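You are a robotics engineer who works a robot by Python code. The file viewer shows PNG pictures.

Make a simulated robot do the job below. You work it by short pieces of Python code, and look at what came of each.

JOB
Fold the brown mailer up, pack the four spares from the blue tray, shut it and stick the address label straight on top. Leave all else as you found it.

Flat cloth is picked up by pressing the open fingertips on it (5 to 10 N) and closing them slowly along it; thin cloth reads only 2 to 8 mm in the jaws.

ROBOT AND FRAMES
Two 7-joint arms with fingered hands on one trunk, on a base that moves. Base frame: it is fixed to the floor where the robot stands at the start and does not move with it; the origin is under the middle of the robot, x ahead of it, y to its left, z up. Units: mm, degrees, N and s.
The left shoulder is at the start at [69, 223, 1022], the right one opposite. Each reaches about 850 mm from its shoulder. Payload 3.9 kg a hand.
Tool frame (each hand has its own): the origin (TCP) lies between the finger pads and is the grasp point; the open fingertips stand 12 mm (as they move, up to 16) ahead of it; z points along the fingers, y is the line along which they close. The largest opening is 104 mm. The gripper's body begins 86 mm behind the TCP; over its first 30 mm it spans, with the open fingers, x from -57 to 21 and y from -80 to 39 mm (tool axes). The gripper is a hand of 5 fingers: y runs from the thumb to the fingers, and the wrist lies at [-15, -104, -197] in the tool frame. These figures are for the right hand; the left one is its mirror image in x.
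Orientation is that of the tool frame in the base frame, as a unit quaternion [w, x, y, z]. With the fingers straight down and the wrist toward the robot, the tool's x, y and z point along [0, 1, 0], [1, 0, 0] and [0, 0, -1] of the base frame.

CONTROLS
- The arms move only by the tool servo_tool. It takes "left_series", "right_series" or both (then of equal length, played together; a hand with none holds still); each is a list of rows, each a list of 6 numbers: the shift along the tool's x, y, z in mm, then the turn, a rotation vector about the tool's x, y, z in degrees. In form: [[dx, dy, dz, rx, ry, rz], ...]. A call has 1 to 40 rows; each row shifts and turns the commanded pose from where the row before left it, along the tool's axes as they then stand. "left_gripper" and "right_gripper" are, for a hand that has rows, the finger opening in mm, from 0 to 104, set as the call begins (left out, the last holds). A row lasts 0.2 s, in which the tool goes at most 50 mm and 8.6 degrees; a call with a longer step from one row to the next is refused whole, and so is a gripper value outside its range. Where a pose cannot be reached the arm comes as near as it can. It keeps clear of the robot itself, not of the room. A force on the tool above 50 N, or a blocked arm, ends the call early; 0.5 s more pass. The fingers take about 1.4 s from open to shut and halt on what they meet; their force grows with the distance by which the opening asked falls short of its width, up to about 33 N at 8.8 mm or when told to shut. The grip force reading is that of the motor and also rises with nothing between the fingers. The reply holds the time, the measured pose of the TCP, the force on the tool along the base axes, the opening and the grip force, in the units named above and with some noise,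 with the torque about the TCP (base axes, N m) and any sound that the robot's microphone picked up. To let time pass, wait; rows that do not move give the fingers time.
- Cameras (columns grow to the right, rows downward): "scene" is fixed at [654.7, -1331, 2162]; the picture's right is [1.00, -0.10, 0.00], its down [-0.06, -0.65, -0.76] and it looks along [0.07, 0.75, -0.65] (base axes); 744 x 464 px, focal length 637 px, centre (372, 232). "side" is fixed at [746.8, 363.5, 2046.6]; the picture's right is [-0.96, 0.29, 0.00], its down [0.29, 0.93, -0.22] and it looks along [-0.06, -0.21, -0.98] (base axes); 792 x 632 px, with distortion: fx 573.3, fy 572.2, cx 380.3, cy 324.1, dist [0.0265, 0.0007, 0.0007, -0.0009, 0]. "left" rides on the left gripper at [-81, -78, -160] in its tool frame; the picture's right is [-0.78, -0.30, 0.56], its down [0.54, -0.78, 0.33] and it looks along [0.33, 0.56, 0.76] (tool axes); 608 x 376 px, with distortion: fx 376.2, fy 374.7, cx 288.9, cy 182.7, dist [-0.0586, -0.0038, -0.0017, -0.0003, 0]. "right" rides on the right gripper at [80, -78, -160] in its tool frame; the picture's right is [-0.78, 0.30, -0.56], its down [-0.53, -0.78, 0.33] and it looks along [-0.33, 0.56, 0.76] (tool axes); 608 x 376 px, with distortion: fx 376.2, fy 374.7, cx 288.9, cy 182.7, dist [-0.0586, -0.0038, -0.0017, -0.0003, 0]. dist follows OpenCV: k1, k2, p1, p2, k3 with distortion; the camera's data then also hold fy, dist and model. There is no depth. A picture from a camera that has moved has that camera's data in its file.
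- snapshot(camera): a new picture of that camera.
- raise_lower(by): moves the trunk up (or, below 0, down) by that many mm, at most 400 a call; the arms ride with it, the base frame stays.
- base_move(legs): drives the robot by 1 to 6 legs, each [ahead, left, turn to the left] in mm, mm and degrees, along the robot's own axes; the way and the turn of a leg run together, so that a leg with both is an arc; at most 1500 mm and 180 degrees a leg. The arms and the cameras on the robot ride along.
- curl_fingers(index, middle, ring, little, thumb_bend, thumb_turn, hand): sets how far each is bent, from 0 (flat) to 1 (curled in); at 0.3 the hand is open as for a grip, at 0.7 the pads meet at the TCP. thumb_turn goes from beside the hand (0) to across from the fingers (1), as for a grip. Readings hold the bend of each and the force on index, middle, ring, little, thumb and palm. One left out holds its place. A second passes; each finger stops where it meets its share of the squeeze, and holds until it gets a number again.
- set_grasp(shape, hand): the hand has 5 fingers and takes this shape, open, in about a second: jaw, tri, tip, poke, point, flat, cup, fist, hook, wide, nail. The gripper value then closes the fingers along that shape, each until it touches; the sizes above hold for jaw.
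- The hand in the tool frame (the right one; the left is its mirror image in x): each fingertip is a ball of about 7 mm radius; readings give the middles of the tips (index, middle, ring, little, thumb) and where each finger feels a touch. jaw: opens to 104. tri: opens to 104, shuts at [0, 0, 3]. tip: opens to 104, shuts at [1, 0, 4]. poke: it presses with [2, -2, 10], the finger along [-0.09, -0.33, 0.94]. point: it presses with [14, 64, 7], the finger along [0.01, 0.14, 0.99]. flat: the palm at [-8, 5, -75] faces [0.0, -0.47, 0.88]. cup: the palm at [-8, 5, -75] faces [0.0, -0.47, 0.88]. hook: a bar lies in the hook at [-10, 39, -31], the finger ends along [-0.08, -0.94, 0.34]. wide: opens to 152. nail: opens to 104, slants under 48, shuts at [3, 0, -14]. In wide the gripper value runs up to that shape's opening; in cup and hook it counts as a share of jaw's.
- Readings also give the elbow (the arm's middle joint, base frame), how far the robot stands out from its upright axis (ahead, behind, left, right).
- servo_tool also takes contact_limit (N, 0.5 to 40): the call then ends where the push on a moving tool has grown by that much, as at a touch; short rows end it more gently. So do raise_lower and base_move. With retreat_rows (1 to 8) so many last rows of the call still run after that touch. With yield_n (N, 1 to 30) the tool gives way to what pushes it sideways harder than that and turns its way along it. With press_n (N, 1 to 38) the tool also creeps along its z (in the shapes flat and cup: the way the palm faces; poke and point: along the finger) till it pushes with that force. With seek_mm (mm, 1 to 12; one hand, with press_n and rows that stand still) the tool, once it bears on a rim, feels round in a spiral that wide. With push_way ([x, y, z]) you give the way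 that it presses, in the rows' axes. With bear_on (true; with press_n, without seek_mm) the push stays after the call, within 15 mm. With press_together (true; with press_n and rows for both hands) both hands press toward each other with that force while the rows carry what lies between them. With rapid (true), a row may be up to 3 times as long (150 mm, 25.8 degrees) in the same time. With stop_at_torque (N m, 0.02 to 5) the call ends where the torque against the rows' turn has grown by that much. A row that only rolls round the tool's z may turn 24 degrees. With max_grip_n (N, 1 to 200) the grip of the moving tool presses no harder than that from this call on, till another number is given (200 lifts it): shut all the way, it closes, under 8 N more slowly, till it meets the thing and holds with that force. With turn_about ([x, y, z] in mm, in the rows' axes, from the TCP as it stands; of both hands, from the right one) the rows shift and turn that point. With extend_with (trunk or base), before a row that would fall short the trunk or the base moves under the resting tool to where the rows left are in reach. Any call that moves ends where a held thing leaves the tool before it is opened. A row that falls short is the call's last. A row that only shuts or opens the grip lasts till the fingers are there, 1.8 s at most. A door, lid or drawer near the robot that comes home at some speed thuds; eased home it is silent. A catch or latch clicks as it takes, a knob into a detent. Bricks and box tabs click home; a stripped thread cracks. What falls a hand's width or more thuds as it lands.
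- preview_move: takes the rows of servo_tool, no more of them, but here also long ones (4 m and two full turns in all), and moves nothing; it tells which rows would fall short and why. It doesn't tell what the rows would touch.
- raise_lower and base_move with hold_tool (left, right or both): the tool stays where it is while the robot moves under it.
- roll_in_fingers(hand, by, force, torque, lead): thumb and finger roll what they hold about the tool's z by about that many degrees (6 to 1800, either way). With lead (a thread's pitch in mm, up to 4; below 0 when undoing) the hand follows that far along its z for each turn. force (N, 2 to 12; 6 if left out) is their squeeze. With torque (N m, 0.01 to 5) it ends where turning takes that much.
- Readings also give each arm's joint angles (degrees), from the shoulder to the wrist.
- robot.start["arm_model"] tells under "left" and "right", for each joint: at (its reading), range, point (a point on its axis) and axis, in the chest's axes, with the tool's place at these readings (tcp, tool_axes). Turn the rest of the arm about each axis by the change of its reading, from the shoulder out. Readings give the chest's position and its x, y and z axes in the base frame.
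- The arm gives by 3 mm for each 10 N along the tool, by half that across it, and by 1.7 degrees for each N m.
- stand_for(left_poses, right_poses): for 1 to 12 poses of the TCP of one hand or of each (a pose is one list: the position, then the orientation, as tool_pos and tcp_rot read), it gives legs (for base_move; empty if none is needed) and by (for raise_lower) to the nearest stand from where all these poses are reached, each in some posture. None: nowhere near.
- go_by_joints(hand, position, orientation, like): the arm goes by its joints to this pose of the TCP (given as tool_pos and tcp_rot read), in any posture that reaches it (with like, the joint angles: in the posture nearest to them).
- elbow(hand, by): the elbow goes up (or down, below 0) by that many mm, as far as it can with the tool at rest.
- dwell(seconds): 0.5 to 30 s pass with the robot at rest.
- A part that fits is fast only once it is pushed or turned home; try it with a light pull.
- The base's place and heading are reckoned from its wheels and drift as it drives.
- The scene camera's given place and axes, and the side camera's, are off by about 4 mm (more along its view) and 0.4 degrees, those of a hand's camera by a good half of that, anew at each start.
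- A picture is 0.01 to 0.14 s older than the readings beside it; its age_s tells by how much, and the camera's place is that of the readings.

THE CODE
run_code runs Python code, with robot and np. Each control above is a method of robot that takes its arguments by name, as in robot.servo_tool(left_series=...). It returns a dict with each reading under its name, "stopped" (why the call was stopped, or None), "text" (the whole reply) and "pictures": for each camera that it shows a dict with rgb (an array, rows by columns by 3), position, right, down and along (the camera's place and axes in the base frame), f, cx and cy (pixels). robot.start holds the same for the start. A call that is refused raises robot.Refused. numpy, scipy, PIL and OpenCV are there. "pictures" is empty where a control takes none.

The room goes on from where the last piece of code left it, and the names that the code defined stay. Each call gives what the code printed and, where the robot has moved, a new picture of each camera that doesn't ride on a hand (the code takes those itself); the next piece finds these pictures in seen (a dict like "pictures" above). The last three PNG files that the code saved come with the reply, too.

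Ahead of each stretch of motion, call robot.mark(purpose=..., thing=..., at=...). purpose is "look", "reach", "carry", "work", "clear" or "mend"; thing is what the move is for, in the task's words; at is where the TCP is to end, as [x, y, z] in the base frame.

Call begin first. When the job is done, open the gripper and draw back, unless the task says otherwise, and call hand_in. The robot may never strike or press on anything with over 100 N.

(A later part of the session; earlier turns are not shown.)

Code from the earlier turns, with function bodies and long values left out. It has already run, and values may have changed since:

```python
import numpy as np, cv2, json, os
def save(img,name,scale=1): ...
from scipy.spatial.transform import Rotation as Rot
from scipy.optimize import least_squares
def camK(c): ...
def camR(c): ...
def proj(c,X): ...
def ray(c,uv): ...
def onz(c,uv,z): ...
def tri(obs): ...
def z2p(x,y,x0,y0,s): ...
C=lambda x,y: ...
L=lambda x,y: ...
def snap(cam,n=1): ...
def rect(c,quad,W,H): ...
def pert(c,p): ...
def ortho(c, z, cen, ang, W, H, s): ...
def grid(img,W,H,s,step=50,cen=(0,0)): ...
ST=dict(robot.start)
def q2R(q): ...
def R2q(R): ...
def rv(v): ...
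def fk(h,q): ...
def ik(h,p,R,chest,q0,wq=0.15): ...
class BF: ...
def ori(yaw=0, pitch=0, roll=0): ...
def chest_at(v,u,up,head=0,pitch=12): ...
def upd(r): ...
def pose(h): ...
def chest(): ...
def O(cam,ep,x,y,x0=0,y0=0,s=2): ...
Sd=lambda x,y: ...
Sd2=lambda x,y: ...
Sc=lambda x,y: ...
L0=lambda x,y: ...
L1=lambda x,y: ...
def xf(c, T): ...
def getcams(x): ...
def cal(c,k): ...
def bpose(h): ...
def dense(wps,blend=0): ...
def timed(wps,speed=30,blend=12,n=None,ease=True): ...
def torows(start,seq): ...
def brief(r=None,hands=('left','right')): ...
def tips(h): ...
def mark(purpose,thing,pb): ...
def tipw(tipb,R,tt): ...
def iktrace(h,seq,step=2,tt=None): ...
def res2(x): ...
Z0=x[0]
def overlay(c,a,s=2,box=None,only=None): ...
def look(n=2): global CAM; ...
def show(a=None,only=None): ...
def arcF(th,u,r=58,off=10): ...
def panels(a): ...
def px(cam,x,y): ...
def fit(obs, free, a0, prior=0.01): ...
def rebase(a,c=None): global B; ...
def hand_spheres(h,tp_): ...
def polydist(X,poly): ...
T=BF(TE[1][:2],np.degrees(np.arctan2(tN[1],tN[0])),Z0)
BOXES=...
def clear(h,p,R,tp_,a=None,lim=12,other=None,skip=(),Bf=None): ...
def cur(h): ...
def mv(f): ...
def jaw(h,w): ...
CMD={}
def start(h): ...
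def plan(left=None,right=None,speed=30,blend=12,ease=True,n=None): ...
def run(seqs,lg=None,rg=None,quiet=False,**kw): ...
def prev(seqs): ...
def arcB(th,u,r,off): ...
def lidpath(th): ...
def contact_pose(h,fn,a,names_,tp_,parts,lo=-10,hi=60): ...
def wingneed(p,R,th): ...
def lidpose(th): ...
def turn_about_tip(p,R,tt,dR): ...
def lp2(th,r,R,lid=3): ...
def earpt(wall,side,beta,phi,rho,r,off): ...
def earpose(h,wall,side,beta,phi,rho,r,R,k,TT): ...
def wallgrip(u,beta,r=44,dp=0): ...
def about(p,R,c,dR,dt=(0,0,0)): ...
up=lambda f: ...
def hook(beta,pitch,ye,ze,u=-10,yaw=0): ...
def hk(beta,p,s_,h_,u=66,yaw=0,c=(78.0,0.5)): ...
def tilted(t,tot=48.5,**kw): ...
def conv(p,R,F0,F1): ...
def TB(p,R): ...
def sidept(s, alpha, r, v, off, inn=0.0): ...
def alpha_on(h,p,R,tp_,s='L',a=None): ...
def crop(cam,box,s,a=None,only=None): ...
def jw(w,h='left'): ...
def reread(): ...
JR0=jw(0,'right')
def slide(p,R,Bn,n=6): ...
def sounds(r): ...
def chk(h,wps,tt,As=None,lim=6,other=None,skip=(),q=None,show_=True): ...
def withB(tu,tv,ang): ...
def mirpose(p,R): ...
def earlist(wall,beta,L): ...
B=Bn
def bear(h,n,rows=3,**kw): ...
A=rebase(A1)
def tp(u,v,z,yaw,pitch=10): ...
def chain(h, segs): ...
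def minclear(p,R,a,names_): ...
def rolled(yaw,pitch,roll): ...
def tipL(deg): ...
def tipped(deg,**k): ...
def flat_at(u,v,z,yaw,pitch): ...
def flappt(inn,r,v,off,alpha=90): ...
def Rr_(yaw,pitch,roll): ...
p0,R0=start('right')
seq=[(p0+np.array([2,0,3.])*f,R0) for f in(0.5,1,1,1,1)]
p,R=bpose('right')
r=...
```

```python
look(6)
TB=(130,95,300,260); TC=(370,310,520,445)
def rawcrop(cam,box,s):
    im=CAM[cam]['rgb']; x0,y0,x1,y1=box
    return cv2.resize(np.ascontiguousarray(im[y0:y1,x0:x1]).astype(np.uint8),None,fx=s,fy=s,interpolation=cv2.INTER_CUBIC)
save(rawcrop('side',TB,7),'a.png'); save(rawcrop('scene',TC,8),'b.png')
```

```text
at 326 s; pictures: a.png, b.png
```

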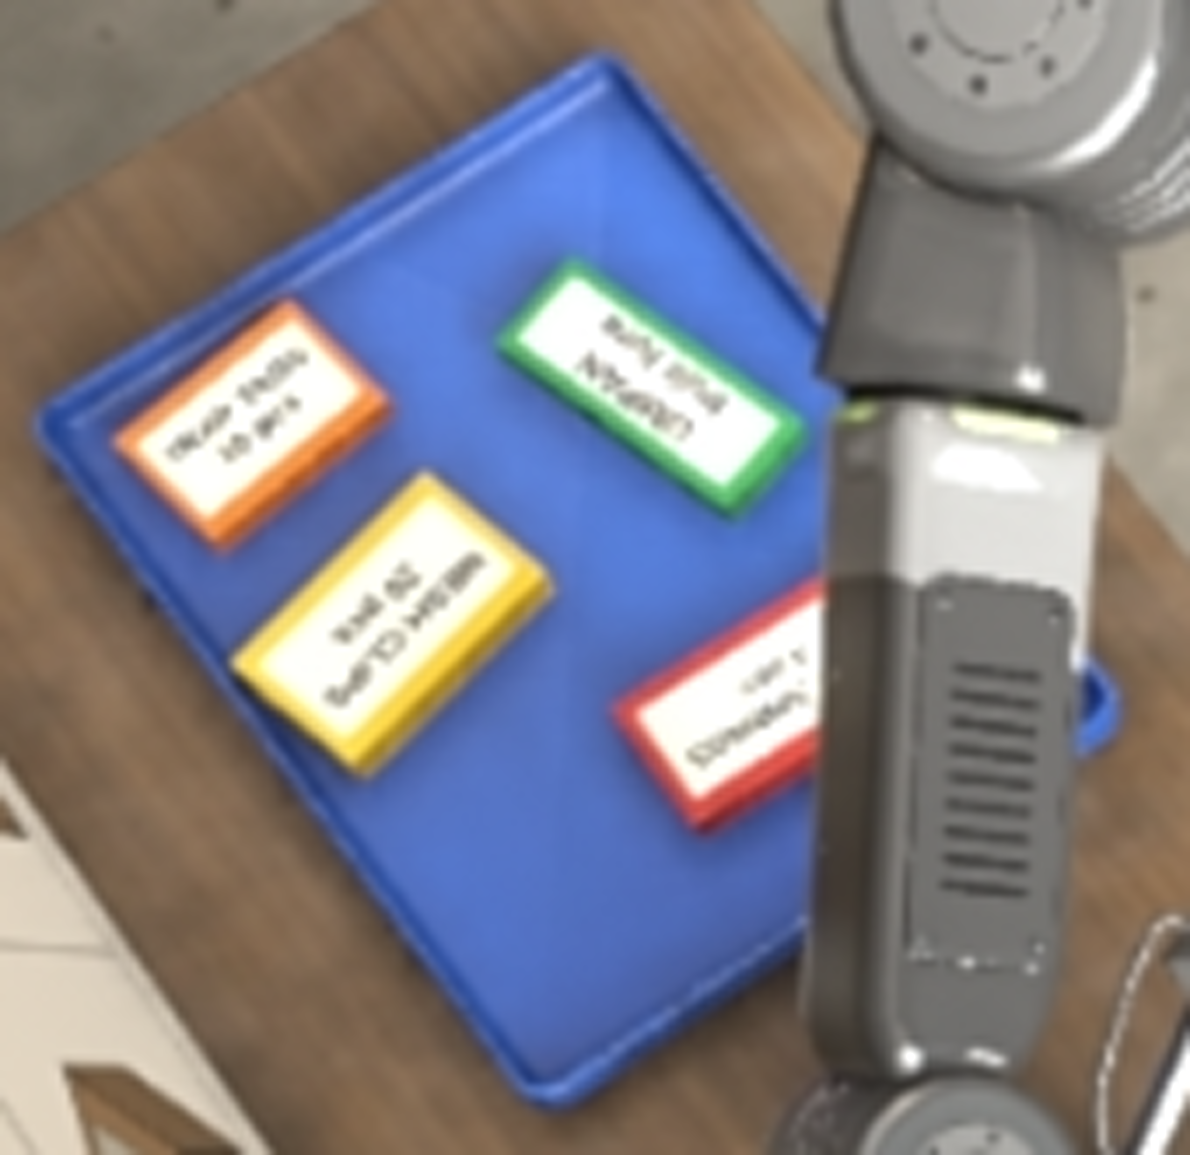

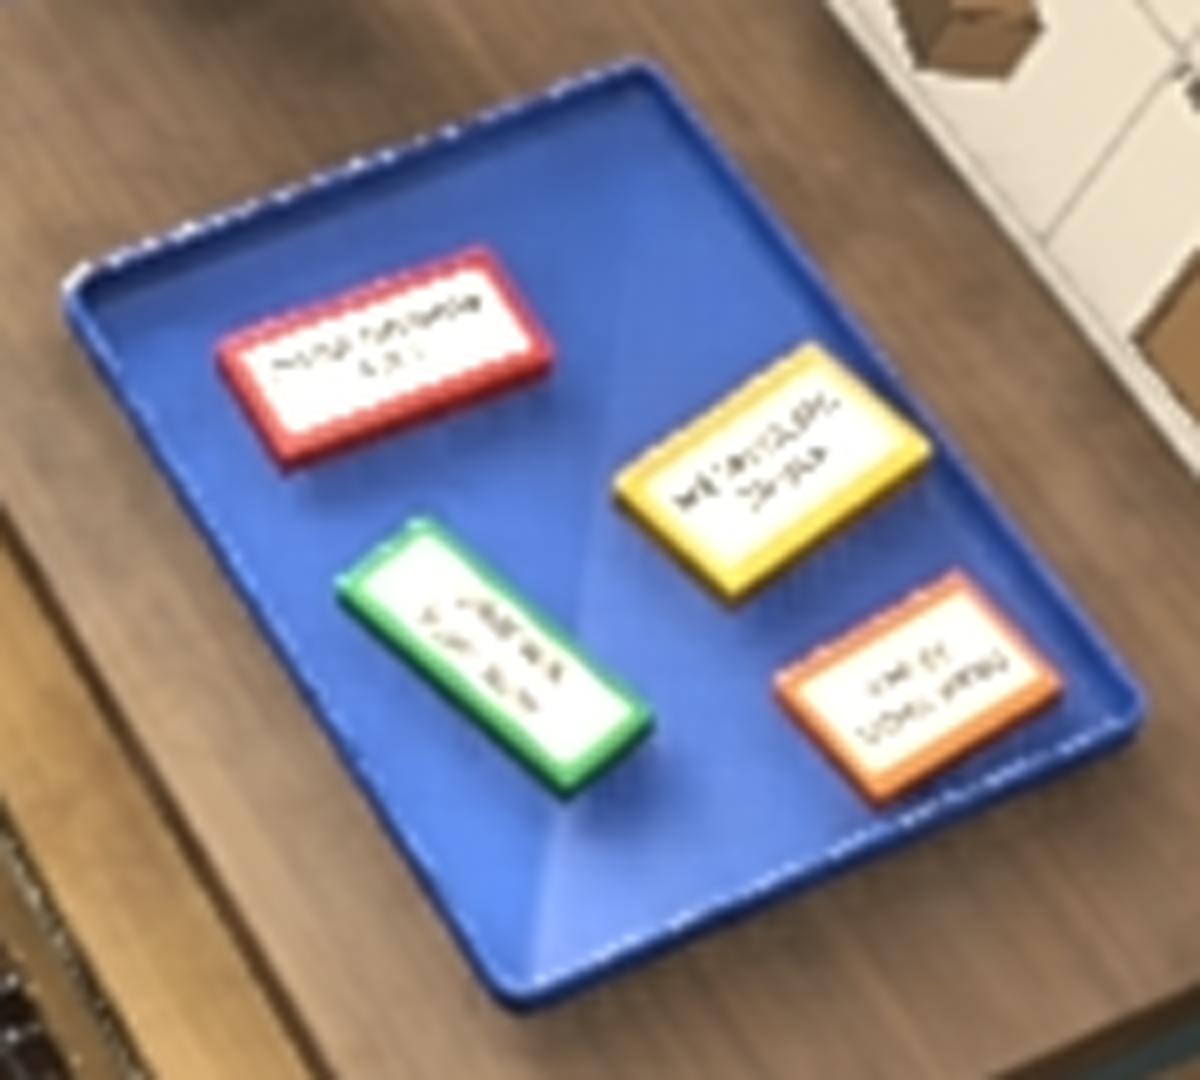

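```python
sp_obs={'orange':[((388,395),(774,682)),((215,535),(957,568)),((113,440),(1064,681)),((287,298),(874,793))],
'yellow':[((548,575),(614,483)),((357,762),(812,340)),((232,662),(933,445)),((424,472),(732,594))],
'green':[((803,425),(336,585)),((730,510),(418,514)),((497,338),(654,713)),((570,258),(565,787))],
'red':[(None,(215,350)),((698,818),(487,243)),((612,707),(553,350)),(None,(282,458))]}
SP={}
for n,L in sp_obs.items():
    def f(x):
        cu,cv_,a,l,w,z=x; r=[]; ca,sa=np.cos(np.radians(a)),np.sin(np.radians(a))
        for (sx,sy),(s_,c_) in zip([(-1,-1),(-1,1),(1,1),(1,-1)],L):
            X=T.w([cu+ca*sx*w/2-sa*sy*l/2,cv_+sa*sx*w/2+ca*sy*l/2,z])
            if s_: r+=list(proj(CAM['side'],X)[0]-z2p(*s_,TB[0],TB[1],7))
            r+=list(proj(CAM['scene'],X)[0]-z2p(*c_,TC[0],TC[1],8))
        return np.array(r)
    s=least_squares(f,[1100,150,0,80,50,15]); SP[n]=s.x; print(n,'centre',s.x[:2].round(1),'ang %.1f dv %.1f du %.1f top %.1f'%tuple(s.x[2:]),'rms %.2f'%np.sqrt((s.fun**2).mean()))
for n,(top,bot) in {'orange':((215,535),(222,551)),'yellow':((357,762),(365,780)),'red':((698,818),(705,833))}.items():
    X=onz(CAM['side'],z2p(*top,TB[0],TB[1],7),Z0+SP[n][5])[0]
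    zs=np.arange(-6,15,0.5); e=[np.linalg.norm(proj(CAM['side'],[X[0],X[1],Z0+z])[0]-z2p(*bot,TB[0],TB[1],7)) for z in zs]; print(n,'bottom',zs[np.argmin(e)],min(e).round(1))
for s_,c_ in(((608,52),(515,1000)),((35,425),(1140,705)),((555,1105),(645,58)),((1120,715),(65,290))):
    X,e=tri([(CAM['side'],z2p(*s_,TB[0],TB[1],7)),(CAM['scene'],z2p(*c_,TC[0],TC[1],8))]); print('tray corner',T.l(X).round(),e)
```

```text
orange centre [1199.4  221.6] ang 7.9 dv 74.4 du 49.2 top 12.4 rms 0.32
yellow centre [1111.1  223.9] ang 13.2 dv 89.0 du 54.9 top 14.2 rms 0.28
green centre [1132.6  109.3] ang 16.3 dv 38.1 du 100.2 top 12.1 rms 0.37
red centre [1017.7  133. ] ang 0.1 dv 101.0 du 48.2 top 15.3 rms 0.24
orange bottom 3.0 0.6
yellow bottom 3.0 0.7
red bottom 4.5 0.3
tray corner [1243.   54.   12.] [0.1, 0.1]
tray corner [1237.  279.   13.] [0.7, 0.6]
tray corner [941. 275.  12.] [1.1, 0.8]
tray corner [945.  52.   8.] [0.1, 0.1]
at 326 s; pictures: none, as the robot has not moved
```

```python
BOXES['tray']=([940,50,-3],[1243,280,12])
def Tpose(u,v,z,yaw,pitch=0): return conv(np.array([u,v,z],float),ori(yaw,pitch),T,B)
q0=np.array(ST['right_joint angles'],float); print(chest()[0],ST['trunk travel left (down, up)'])
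for n,yaws in(('red',(90,)),('yellow',(103,-77)),('orange',(8,)),('green',(16,))):
    for y in yaws:
        p,R=Tpose(*SP[n][:2],12,y); q,ep,er,pts=ik('right',B.w(p),B.R@R,chest(),np.array([40,40,-50,80,90,-70,-40.]) if y>50 else np.array([30,30,-30,80,60,-50,40.]))
        print(n,y,q.round(),'err %.0f %.0f'%(ep,er),clear('right',p,R,jw(70,'right'),None,lim=40,skip=('table','tray')))
def wp(h,p,R): 
    return [float(x) for x in list(B.w(p))+list(np.roll(Rot.from_matrix(B.R@R).as_quat(),1))]
print(robot.stand_for(right_poses=[wp('right',*Tpose(*SP[n][:2],12,y)) for n,y in(('red',90),('yellow',103),('orange',8),('green',16))]).get('text'))
```

```text
[ 278.9 -101.8 1206.1] [-320.0, 71.0]
red 90 [ 36.  63. -39.  69. 107. -80. -91.] err 0 0 {}
yellow 103 [  69.   41.  -48.    7.   88.  -95. -133.] err 18 8 {}
yellow -77 [ 45.  53. -46.  72.  27. -90.  97.] err 0 0 {}
orange 8 [ 27.  60. -14.  54.  77. -53. -30.] err 0 0 {}
green 16 [-14.  55.  23.  91.  70. -59. -23.] err 0 0 {}
legs: [[75.0, -75.0, 0.0]]
by: -200.0
at 326 s; pictures: scene, side
```

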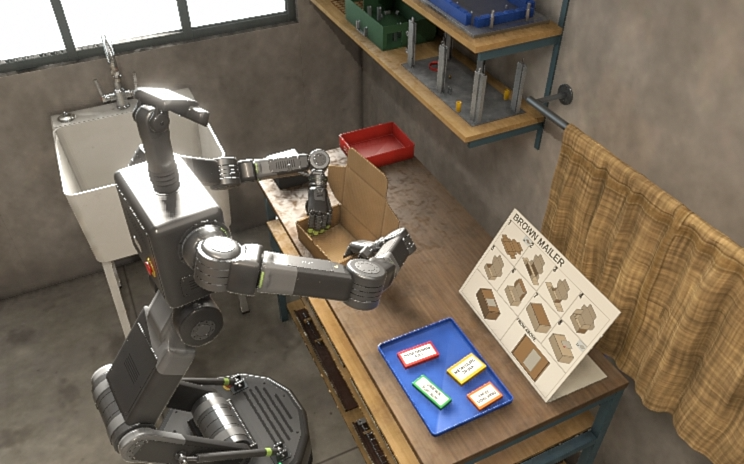

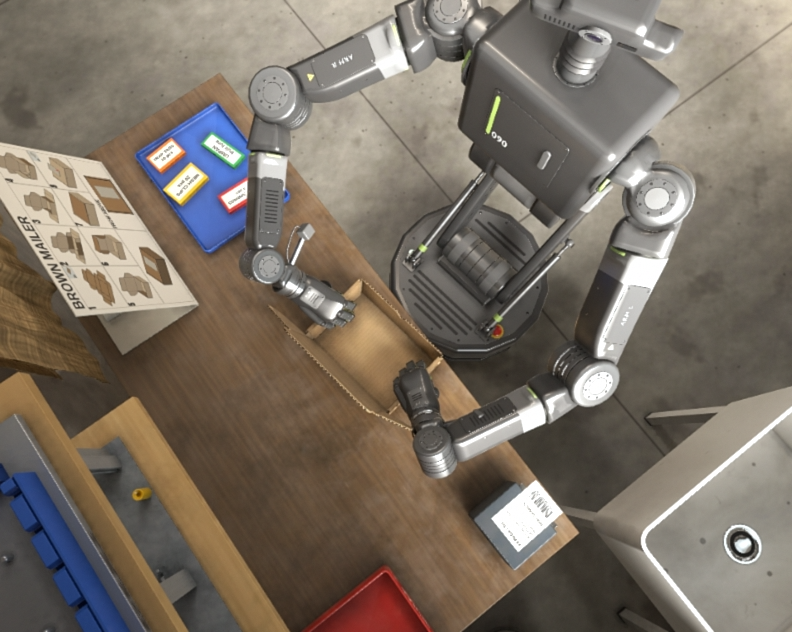

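```python
A.update(back=84,lid=0.5,front=85.5,du=1.5,dv=-0.5); A=rebase(A)
J0={'right':JR0,'left':JR0*[-1,1,1]}
def wingpt(s,psi,r,w,off,a=None):
    P=panels({**(a or A),'wing'+s:psi})['wing'+s]; er=(P[6]-P[0])/140; o=P[0]-3*er; ew=(P[5]-o-118*er)/68.5
    n=np.cross(er,ew)*(1 if s=='R' else -1)
    return o+r*er+w*ew+off*n
print(wingpt('L',0,95,52,10),wingpt('R',0,95,52,10),wingpt('R',90,95,52,10))
def wingpath(h,L,a=None):
    s='L' if h=='left' else 'R'; g=-1 if h=='left' else 1; out=[];aa=[]; J=J0[h]
    for psi,yaw,pitch,r_,w_ in L:
        R=ori(g*yaw,pitch); a_={**(a or A),'wing'+s:psi}
        w,off=contact_pose(h,lambda off:tipw(wingpt(s,psi,r_,w_,off,a),R,(J[0]+J[4])/2),a_,['wing'+s],J,['index','middle','ring','little','thumb','palm'],lo=0,hi=70)
        out.append(w); aa.append(a_)
    return out,aa
WL=[(17,82,35,92,54),(45,78,35,92,52),(75,70,36,92,48),(105,58,40,92,44),(135,44,44,92,46),(158,32,46,92,50),(174,24,48,92,52)]
wl,wla=wingpath('left',WL)
Bs=B
try:
    B=withB(590,148,8)
    chk('left',wl,J0['left'],wla,lim=10)
    for w in wl: print((J0['left']@w[1].T+w[0]).round().astype(int).tolist())
    wr,wra=wingpath('right',[(0,)+WL[0][1:]]+WL[1:])
    chk('right',wr,J0['right'],wra,lim=10)
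finally: B=Bs
```

```text
frame [692.3 161.8 823.7] 29.6
[-159.6  103.7  170.1] [158.4 103.7 171.2] [116.4  41.9 177. ]
0 [-166   98  171] q [ 60  24 -29  47 108 -84 -78] err 0 0 elb [-363 -217  241] {'index/wingL': 0, 'index_tip/wingL': 0}
1 [-160   73  173] q [ 52  29 -27  64 107 -76 -69] err 0 0 elb [-387 -248  212] {'index/wingL': 0, 'index_tip/wingL': 0}
2 [-141   55  175] q [ 43  31 -24  81 101 -65 -57] err 0 0 elb [-399 -282  183] {'index/wingL': 0, 'index_tip/wingL': 0, 'middle/wingL': 5, 'middle_tip/wingL': 5}
3 [-116   48  176] q [ 34  31 -22  95  88 -50 -43] err 0 0 elb [-397 -315  153] {'middle/wingL': 0, 'middle_tip/wingL': 0, 'index/wingL': 1, 'index_tip/wingL': 1, 'ring/wingL': 8, 'ring_tip/wingL': 9}
4 [-91  49 176] q [ 26  25 -21 105  60 -40 -22] err 0 0 elb [-368 -342  119] {'middle/wingL': 0, 'middle_tip/wingL': 0, 'ring/wingL': 4, 'index_tip/wingL': 4, 'ring_tip/wingL': 5, 'index/wingL': 5}
5 [-72  57 175] q [ 22  16 -21 110  30 -39  -4] err 0 0 elb [-322 -354   94] {'middle/wingL': 0, 'middle_tip/wingL': 0, 'ring/wingL': 1, 'ring_tip/wingL': 2, 'index_tip/wingL': 5, 'little_tip/wingL': 8}
6 [-62  67 174] q [ 22  13 -26 109   9 -37  13] err 0 0 elb [-303 -354   89] {'ring_tip/wingL': 0, 'ring/wingL': 0, 'middle/wingL': 1, 'middle_tip/wingL': 1, 'ring_tip/lid': 2, 'ring/lid': 2}
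[[-158, 93, 172], [-160, 110, 172], [-164, 125, 176], [-171, 139, 187], [-171, 97, 164]]
[[-151, 69, 174], [-155, 86, 174], [-160, 101, 178], [-168, 115, 189], [-165, 72, 166]]
[[-132, 52, 176], [-138, 68, 176], [-145, 82, 180], [-155, 94, 191], [-146, 53, 168]]
[[-106, 47, 177], [-115, 62, 177], [-125, 74, 181], [-138, 84, 191], [-119, 46, 168]]
[[-82, 50, 178], [-94, 62, 178], [-107, 72, 181], [-122, 77, 191], [-94, 46, 168]]
[[-63, 60, 177], [-77, 69, 177], [-92, 76, 180], [-109, 78, 190], [-74, 54, 167]]
[[-53, 72, 176], [-69, 79, 176], [-84, 83, 180], [-101, 82, 189], [-63, 65, 166]]
0 [162 114 171] q [ 67  28 -46  38 124 -82 -86] err 0 0 elb [ 352 -202  276] {'index/wingR': 0, 'index_tip/wingR': 2, 'thumb_tip/wingR': 7}
1 [159  73 175] q [ 53  35 -32  64 114 -75 -71] err 0 0 elb [ 387 -251  225] {'index/wingR': 0, 'index_tip/wingR': 0}
2 [140  54 176] q [ 42  36 -24  81 105 -65 -59] err 0 0 elb [ 394 -285  190] {'index/wingR': 0, 'index_tip/wingR': 0, 'middle/wingR': 4, 'middle_tip/wingR': 5}
3 [115  48 177] q [ 32  34 -20  95  92 -51 -45] err 0 0 elb [ 389 -319  157] {'middle/wingR': 0, 'middle_tip/wingR': 0, 'index/wingR': 1, 'index_tip/wingR': 1, 'ring_tip/wingR': 9, 'ring/wingR': 9}
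4 [ 90  49 176] q [ 24  29 -18 106  65 -40 -25] err 0 0 elb [ 360 -346  122] {'middle/wingR': 0, 'middle_tip/wingR': 0, 'index_tip/wingR': 4, 'ring_tip/wingR': 5, 'ring/wingR': 5, 'index/wingR': 6}
5 [ 71  57 175] q [ 20  19 -17 111  35 -39  -7] err 0 0 elb [ 310 -359   93] {'middle/wingR': 0, 'middle_tip/wingR': 0, 'ring_tip/wingR': 2, 'ring/wingR': 2, 'index_tip/wingR': 6, 'little_tip/wingR': 8}
6 [ 60  67 174] q [ 19  15 -21 111  14 -37   8] err 0 0 elb [ 287 -361   85] {'ring_tip/wingR': 0, 'ring/wingR': 0, 'middle/wingR': 1, 'middle_tip/wingR': 1, 'ring_tip/lid': 2, 'ring/lid': 2}
at 326 s; pictures: none, as the robot has not moved
```

```python
JH={h:jw(56,h) for h in('left','right')}
def wingpath(h,L,a=None):
    s='L' if h=='left' else 'R'; g=-1 if h=='left' else 1; out=[];aa=[]; J=JH[h]
    for psi,yaw,pitch,r_,w_ in L:
        R=ori(g*yaw,pitch); a_={**(a or A),'wing'+s:psi}
        w,off=contact_pose(h,lambda off:tipw(wingpt(s,psi,r_,w_,off,a),R,J[0]),a_,['wing'+s],J,['index','middle','ring','little'],lo=0,hi=70)
        out.append(w); aa.append(a_)
    return out,aa
WL=[(17,84,32,90,54),(45,80,32,90,52),(75,72,34,90,46),(105,60,38,90,42),(135,46,42,90,46),(158,34,45,90,52),(174,26,46,90,55)]
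wl,wla=wingpath('left',WL)
Bs=B; hl,pl,Rl,ttl=cur('left')
try:
    B=withB(590,148,8)
    chk('left',wl,JH['left'],wla,lim=12)
    for w in wl: print((JH['left']@w[1].T+w[0]).round().astype(int).tolist())
    outL=[(pl+[2,-4,22],Rr_(-100,9,12)),(np.array([-122,-42,75.]),Rr_(-94,10,3)),(np.array([-135,-40,118.]),ori(-90,16)),(np.array([-215,0,140.]),ori(-86,26)),(np.array([-232,70,150.]),ori(-84,32)),(np.array([-222,108,152.]),ori(-84,32)),(wl[0][0]+[0,9,0],wl[0][1])]
    chk('left',outL,JH['left'],A,lim=14,skip=('frontL','backL'))
finally: B=Bs
```

```text
0 [-195   92  152] q [ 62  26 -31  42 108 -87 -83] err 0 0 elb [-370 -215  251] {'index/wingL': 0, 'index_tip/wingL': 0}
1 [-183   64  155] q [ 52  31 -29  62 108 -79 -72] err 0 0 elb [-399 -252  218] {'index/wingL': 0, 'index_tip/wingL': 0, 'middle/wingL': 9, 'middle_tip/wingL': 10}
2 [-159   48  155] q [ 42  33 -25  79 103 -68 -61] err 0 0 elb [-408 -287  185] {'index_tip/wingL': 0, 'index/wingL': 2, 'middle/wingL': 5, 'middle_tip/wingL': 5}
3 [-134   41  153] q [ 32  32 -21  93  92 -53 -49] err 0 0 elb [-405 -323  153] {'index_tip/wingL': 0, 'middle_tip/wingL': 1, 'middle/wingL': 2, 'index/wingL': 5, 'ring_tip/wingL': 11}
4 [-108   37  151] q [ 23  28 -20 105  67 -40 -29] err 0 0 elb [-383 -356  119] {'middle_tip/wingL': 0, 'index_tip/wingL': 3, 'middle/wingL': 4, 'ring_tip/wingL': 6, 'ring/wingL': 10, 'ring_tip/lid': 11}
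5 [-86  40 149] q [ 17  18 -19 110  38 -37 -11] err 0 0 elb [-332 -378   88] {'middle_tip/wingL': 0, 'ring_tip/wingL': 3, 'middle/wingL': 6, 'index_tip/wingL': 7, 'little_tip/lid': 8, 'little_tip/wingL': 8}
6 [-72  49 147] q [ 17  14 -23 111  16 -36   5] err 0 0 elb [-307 -380   80] {'ring_tip/wingL': 0, 'middle_tip/wingL': 0, 'little_tip/lid': 3, 'ring_tip/lid': 3, 'little_tip/wingL': 3, 'middle_tip/lid': 4}
[[-163, 89, 166], [-161, 107, 168], [-169, 122, 170], [-175, 138, 181], [-222, 89, 132]]
[[-151, 64, 169], [-151, 82, 170], [-159, 96, 173], [-167, 111, 184], [-210, 60, 134]]
[[-128, 51, 170], [-130, 69, 172], [-141, 82, 174], [-151, 96, 185], [-185, 39, 134]]
[[-105, 51, 170], [-111, 68, 172], [-124, 78, 174], [-138, 89, 184], [-156, 29, 130]]
[[-84, 52, 170], [-93, 67, 172], [-109, 74, 173], [-125, 81, 183], [-125, 21, 126]]
[[-65, 60, 170], [-78, 72, 172], [-94, 75, 173], [-112, 79, 182], [-98, 22, 123]]
[[-55, 70, 169], [-69, 81, 171], [-86, 82, 172], [-104, 82, 181], [-82, 29, 121]]
0 [-122  -34   34] q [ 55  27 -55  64 104 -85 -71] err 0 0 elb [-373 -237  217] {'little/spineL': 7, 'little/inL': 7, 'little/sideL': 11, 'index/spineL': 11, 'index/inL': 11, 'index_tip/inL': 13}
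1 [-122  -42   75] q [ 54  37 -56  84 102 -73 -61] err 0 0 elb [-422 -262  229] {}
2 [-135  -40  118] q [ 52  42 -50  90 106 -70 -59] err 0 0 elb [-445 -281  233] {}
3 [-215    0  140] q [ 49  43 -37  75 115 -79 -72] err 0 0 elb [-452 -292  229] {}
4 [-232   70  150] q [ 59  32 -34  47 114 -88 -83] err 0 0 elb [-404 -237  247] {}
5 [-222  108  152] q [ 70  23 -33  24 108 -93 -93] err 0 0 elb [-354 -193  287] {}
6 [-195  101  152] q [ 64  24 -33  36 108 -88 -86] err 0 0 elb [-361 -206  262] {'index/wingL': 8, 'index_tip/wingL': 9}
at 326 s; pictures: none, as the robot has not moved
```

```python
CMD.clear()
Bn=withB(590,148,8)
pl,Rl=bpose('left'); pr,Rr=bpose('right')
tl=conv(pl,Rl,Bn,B); tr=conv(pr+[0,0,6],Rr,Bn,B)
S=plan(left=[tl],right=[(pr+[0,0,6]+(tr[0]-pr-[0,0,6])*0.06,Rr),tr],n=6,blend=2)
mark('carry','mailer, away from the table edge',tr[0])
r=run(S,quiet=True); print(r['stopped'],sounds(r))
B=Bn; brief()
mark('work','hold the mailer down',bpose('right')[0])
r=bear('right',20,rows=3); brief(r,['right'])
look(2); show(A)
```

```text
None []
left p [-125.   -27.2   12.4] F [-5.6 -4.5  5.8] w 8.5 ff [9.4, 3.8, 1.5, 0.1, 20.3, 6.0] q [  57.   15.  -47.   44.   92. -101.  -84.]
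right p [115.  -30.5  20.4] F [-2.   0.3 15.3] w 8.9 ff [4.3, 1.9, 0.2, 2.3, 5.8, 13.5] q [ 73.  33. -95.  60. 136. -71. -74.]
  # left_mean force: [-4.4, 3.19, 5.87]
  # left_touch: [[-6.7, 14.3, 2.3], [9.5, 8.3, 3.5], [27.0, 4.0, -0.7], -, [-2.6, 2.8, 2.7]]
  # right_mean force: [-2.22, 1.44, 18.14]
  # right_touch: [[6.1, 6.5, 2.8], [-10.4, 5.9, 3.1], [-27.5, 4.5, -1.5], [-42.6, 5.6, -13.3], [1.6, -3.1, 2.0]]
  # right joints allow a turn about the tool's z of: [220.0, -30.0]
  # stops so far: 1, the hardest at 52 N
right p [115.1 -30.3  19.7] F [-2.3 -1.6 19.7] w 10.2 ff [3.8, 1.6, 0.4, 2.1, 5.8, 16.1] q [ 73.  33. -94.  60. 136. -71. -75.]
at 328 s; pictures: scene, side, a.png, b.png, c.png
```

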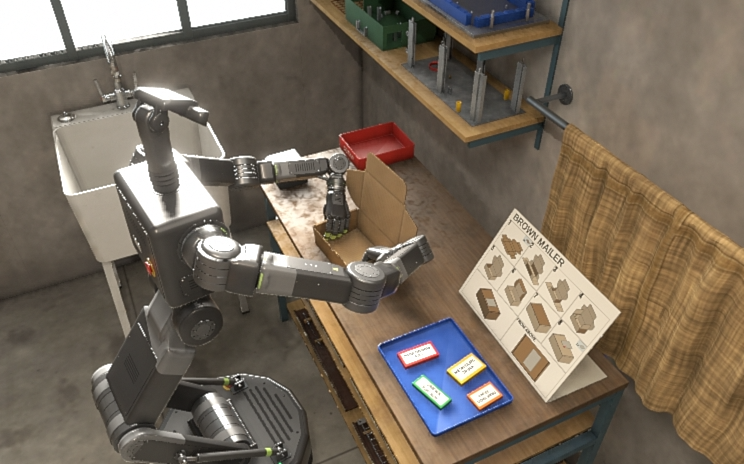

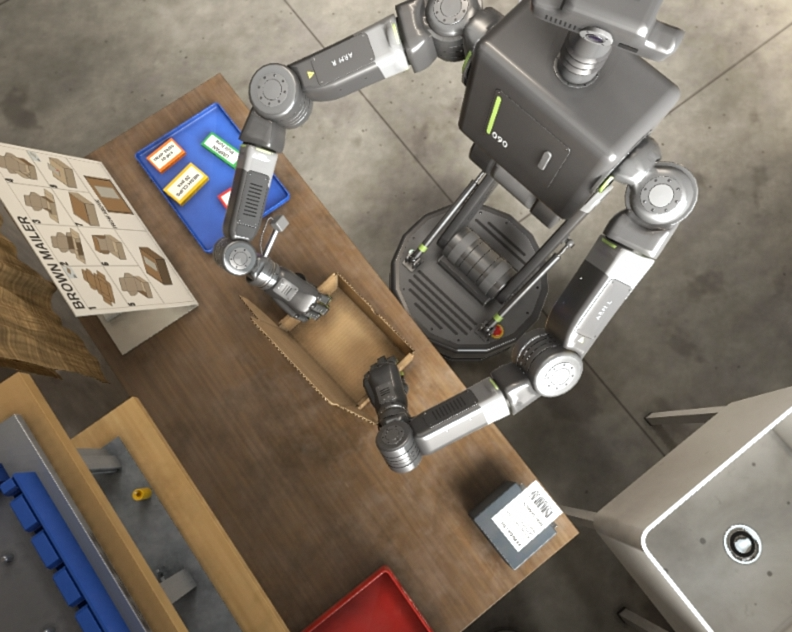

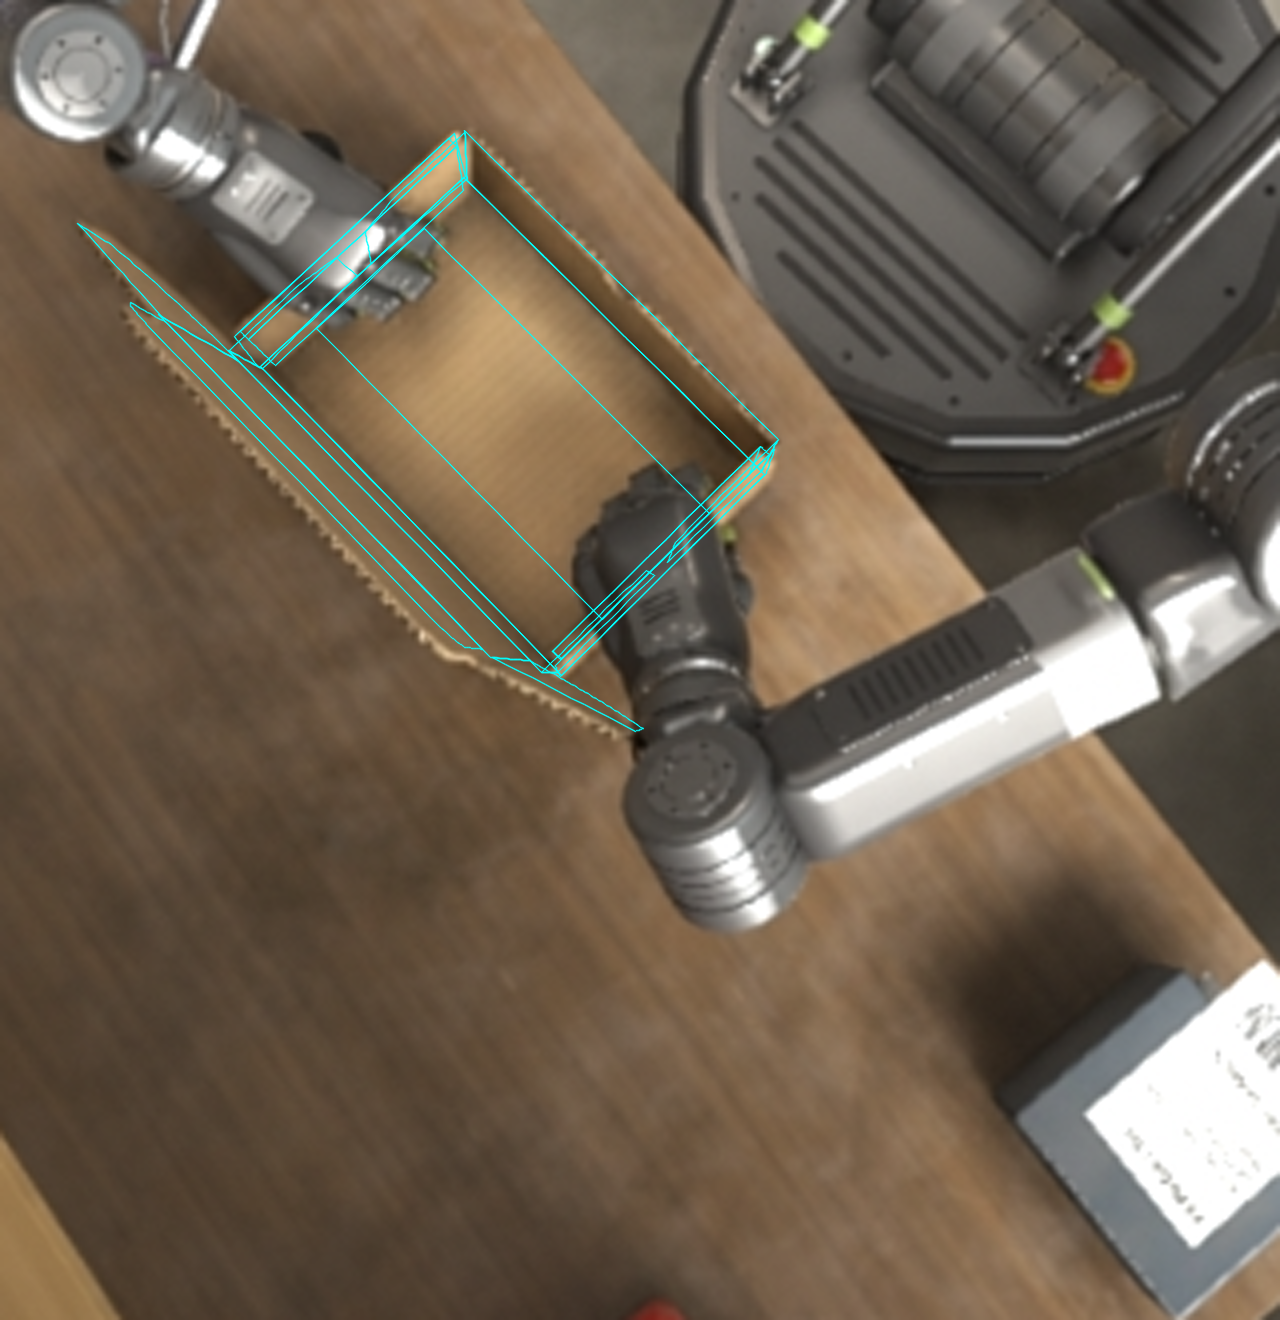

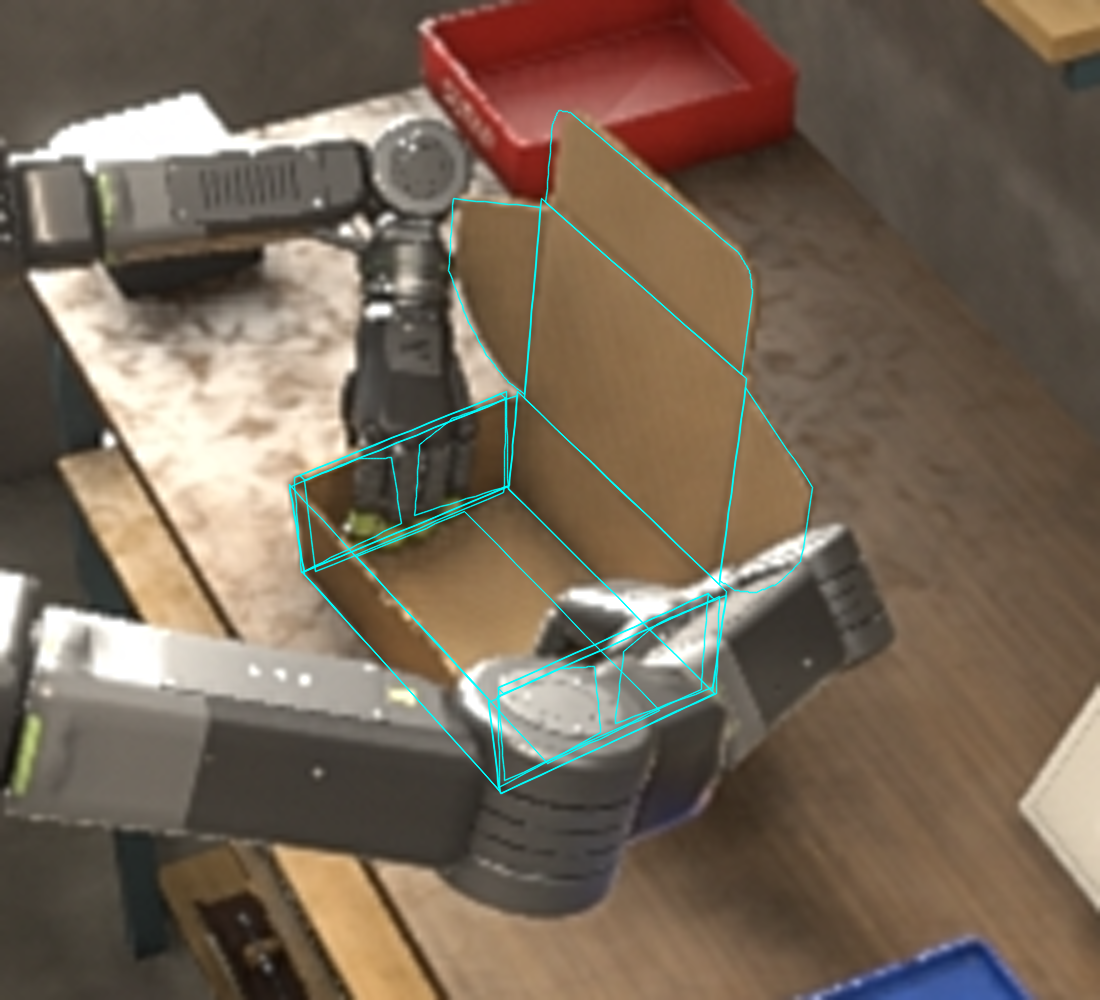

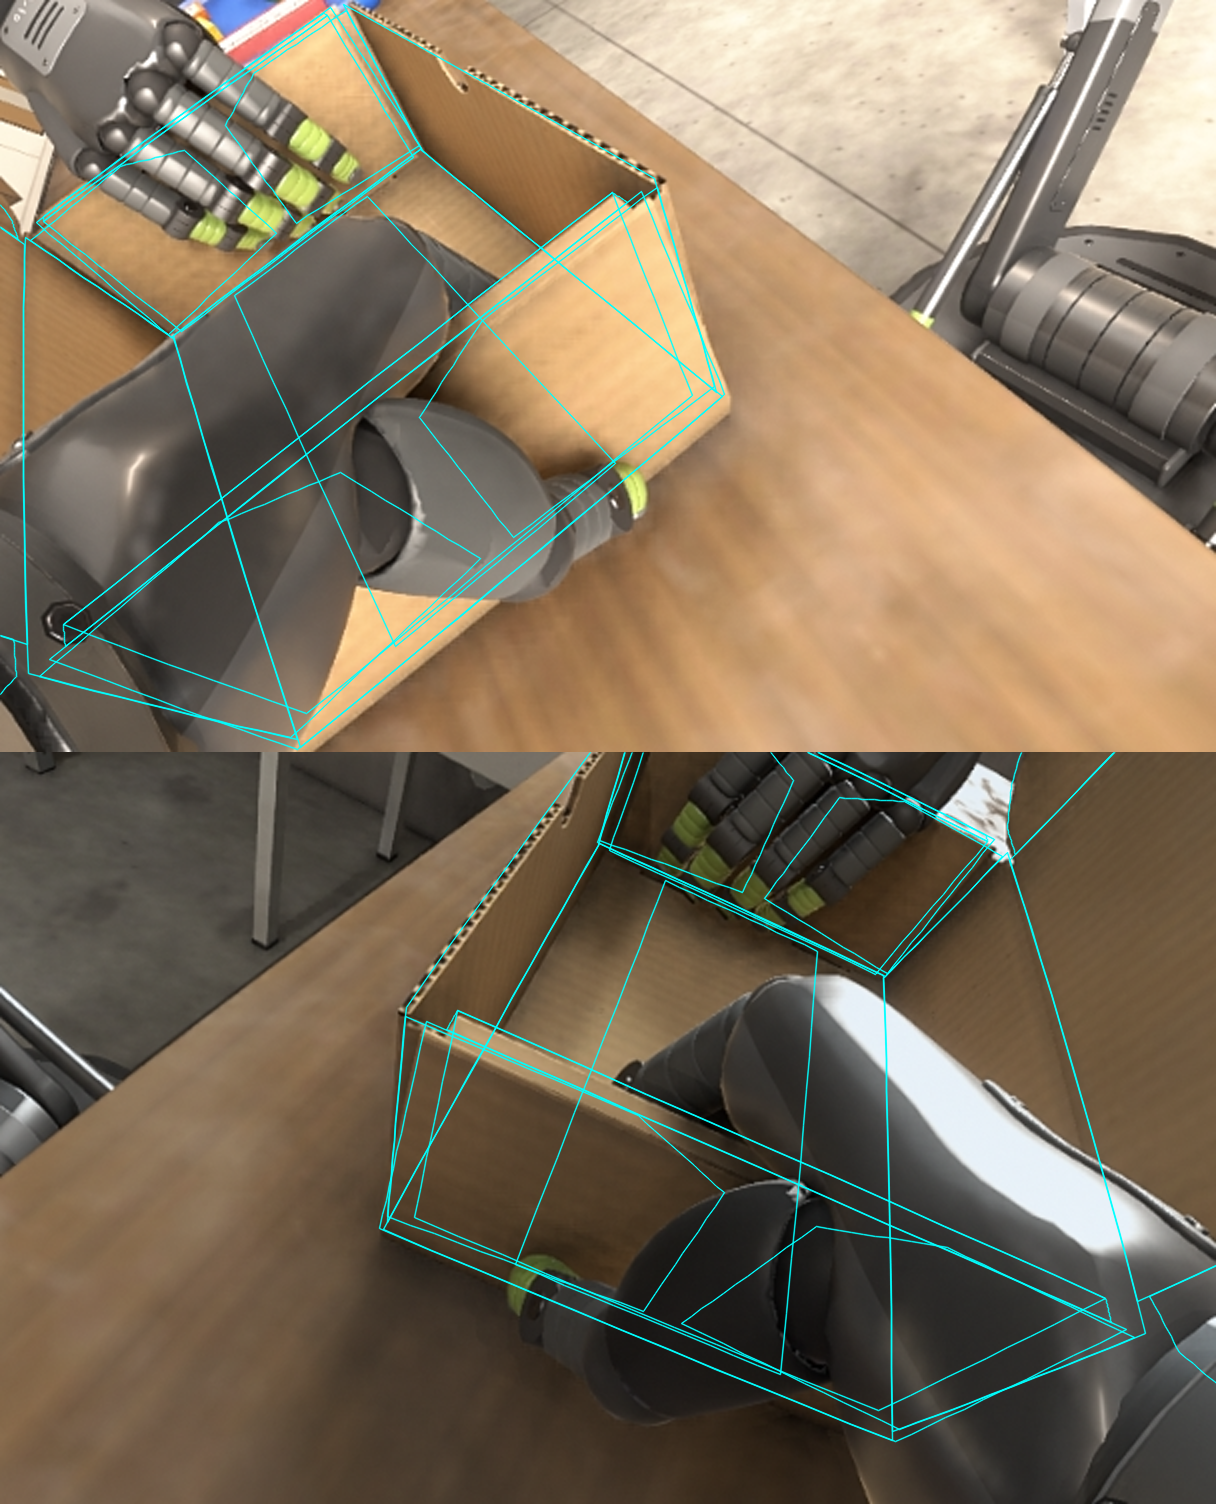

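```python
CMD.pop('left',None)
pl,Rl=bpose('left')
outL=[(pl+[2,-6,20],Rr_(-100,9,11)),(np.array([-122,-42,75.]),Rr_(-94,10,3)),(np.array([-138,-40,120.]),ori(-90,16)),(np.array([-215,0,140.]),ori(-86,26)),(np.array([-232,70,150.]),ori(-84,32)),(np.array([-224,104,152.]),ori(-84,32))]
S=[(pl,Rl)]+chain('left',[(outL,28,10)]); print(len(S))
mark('reach','left lid wing',outL[-1][0])
r=run({'left':S},lg=56,max_grip_n=200); print(sounds(r)); brief()
look(3); show(A)
```

```text
16
left off aim by [ 0.8 -3.  -1.6]
  # right_touch: [[6.8, 6.7, 3.1], [-11.8, 6.1, 2.2], [-27.0, 5.2, -0.3], [-49.4, 12.6, -73.6], [1.0, -2.8, 2.0]]
  # left joints allow a turn about the tool's z of: [0.0, -210.0]
  # stops so far: 1, the hardest at 52 N
left p [-223.2  101.   150.4] F [ 0.2 -0.3 -0.3] w 56.7 ff [0.1, 0.1, 0.1, 0.0, 0.1, 0.1] q [ 65.  24. -25.  32. 102. -93. -88.]
[]
left p [-223.2  101.   150.4] F [ 0.2 -0.3 -0.3] w 56.7 ff [0.1, 0.1, 0.1, 0.0, 0.1, 0.1] q [ 65.  24. -25.  32. 102. -93. -88.]
right p [115.2 -29.9  19.6] F [-0.7 -1.9 19.9] w 9.7 ff [3.6, 1.5, 0.6, 1.3, 6.2, 16.2] q [ 73.  33. -94.  60. 136. -71. -75.]
at 335 s; pictures: scene, side, a.png, b.png, c.png
```

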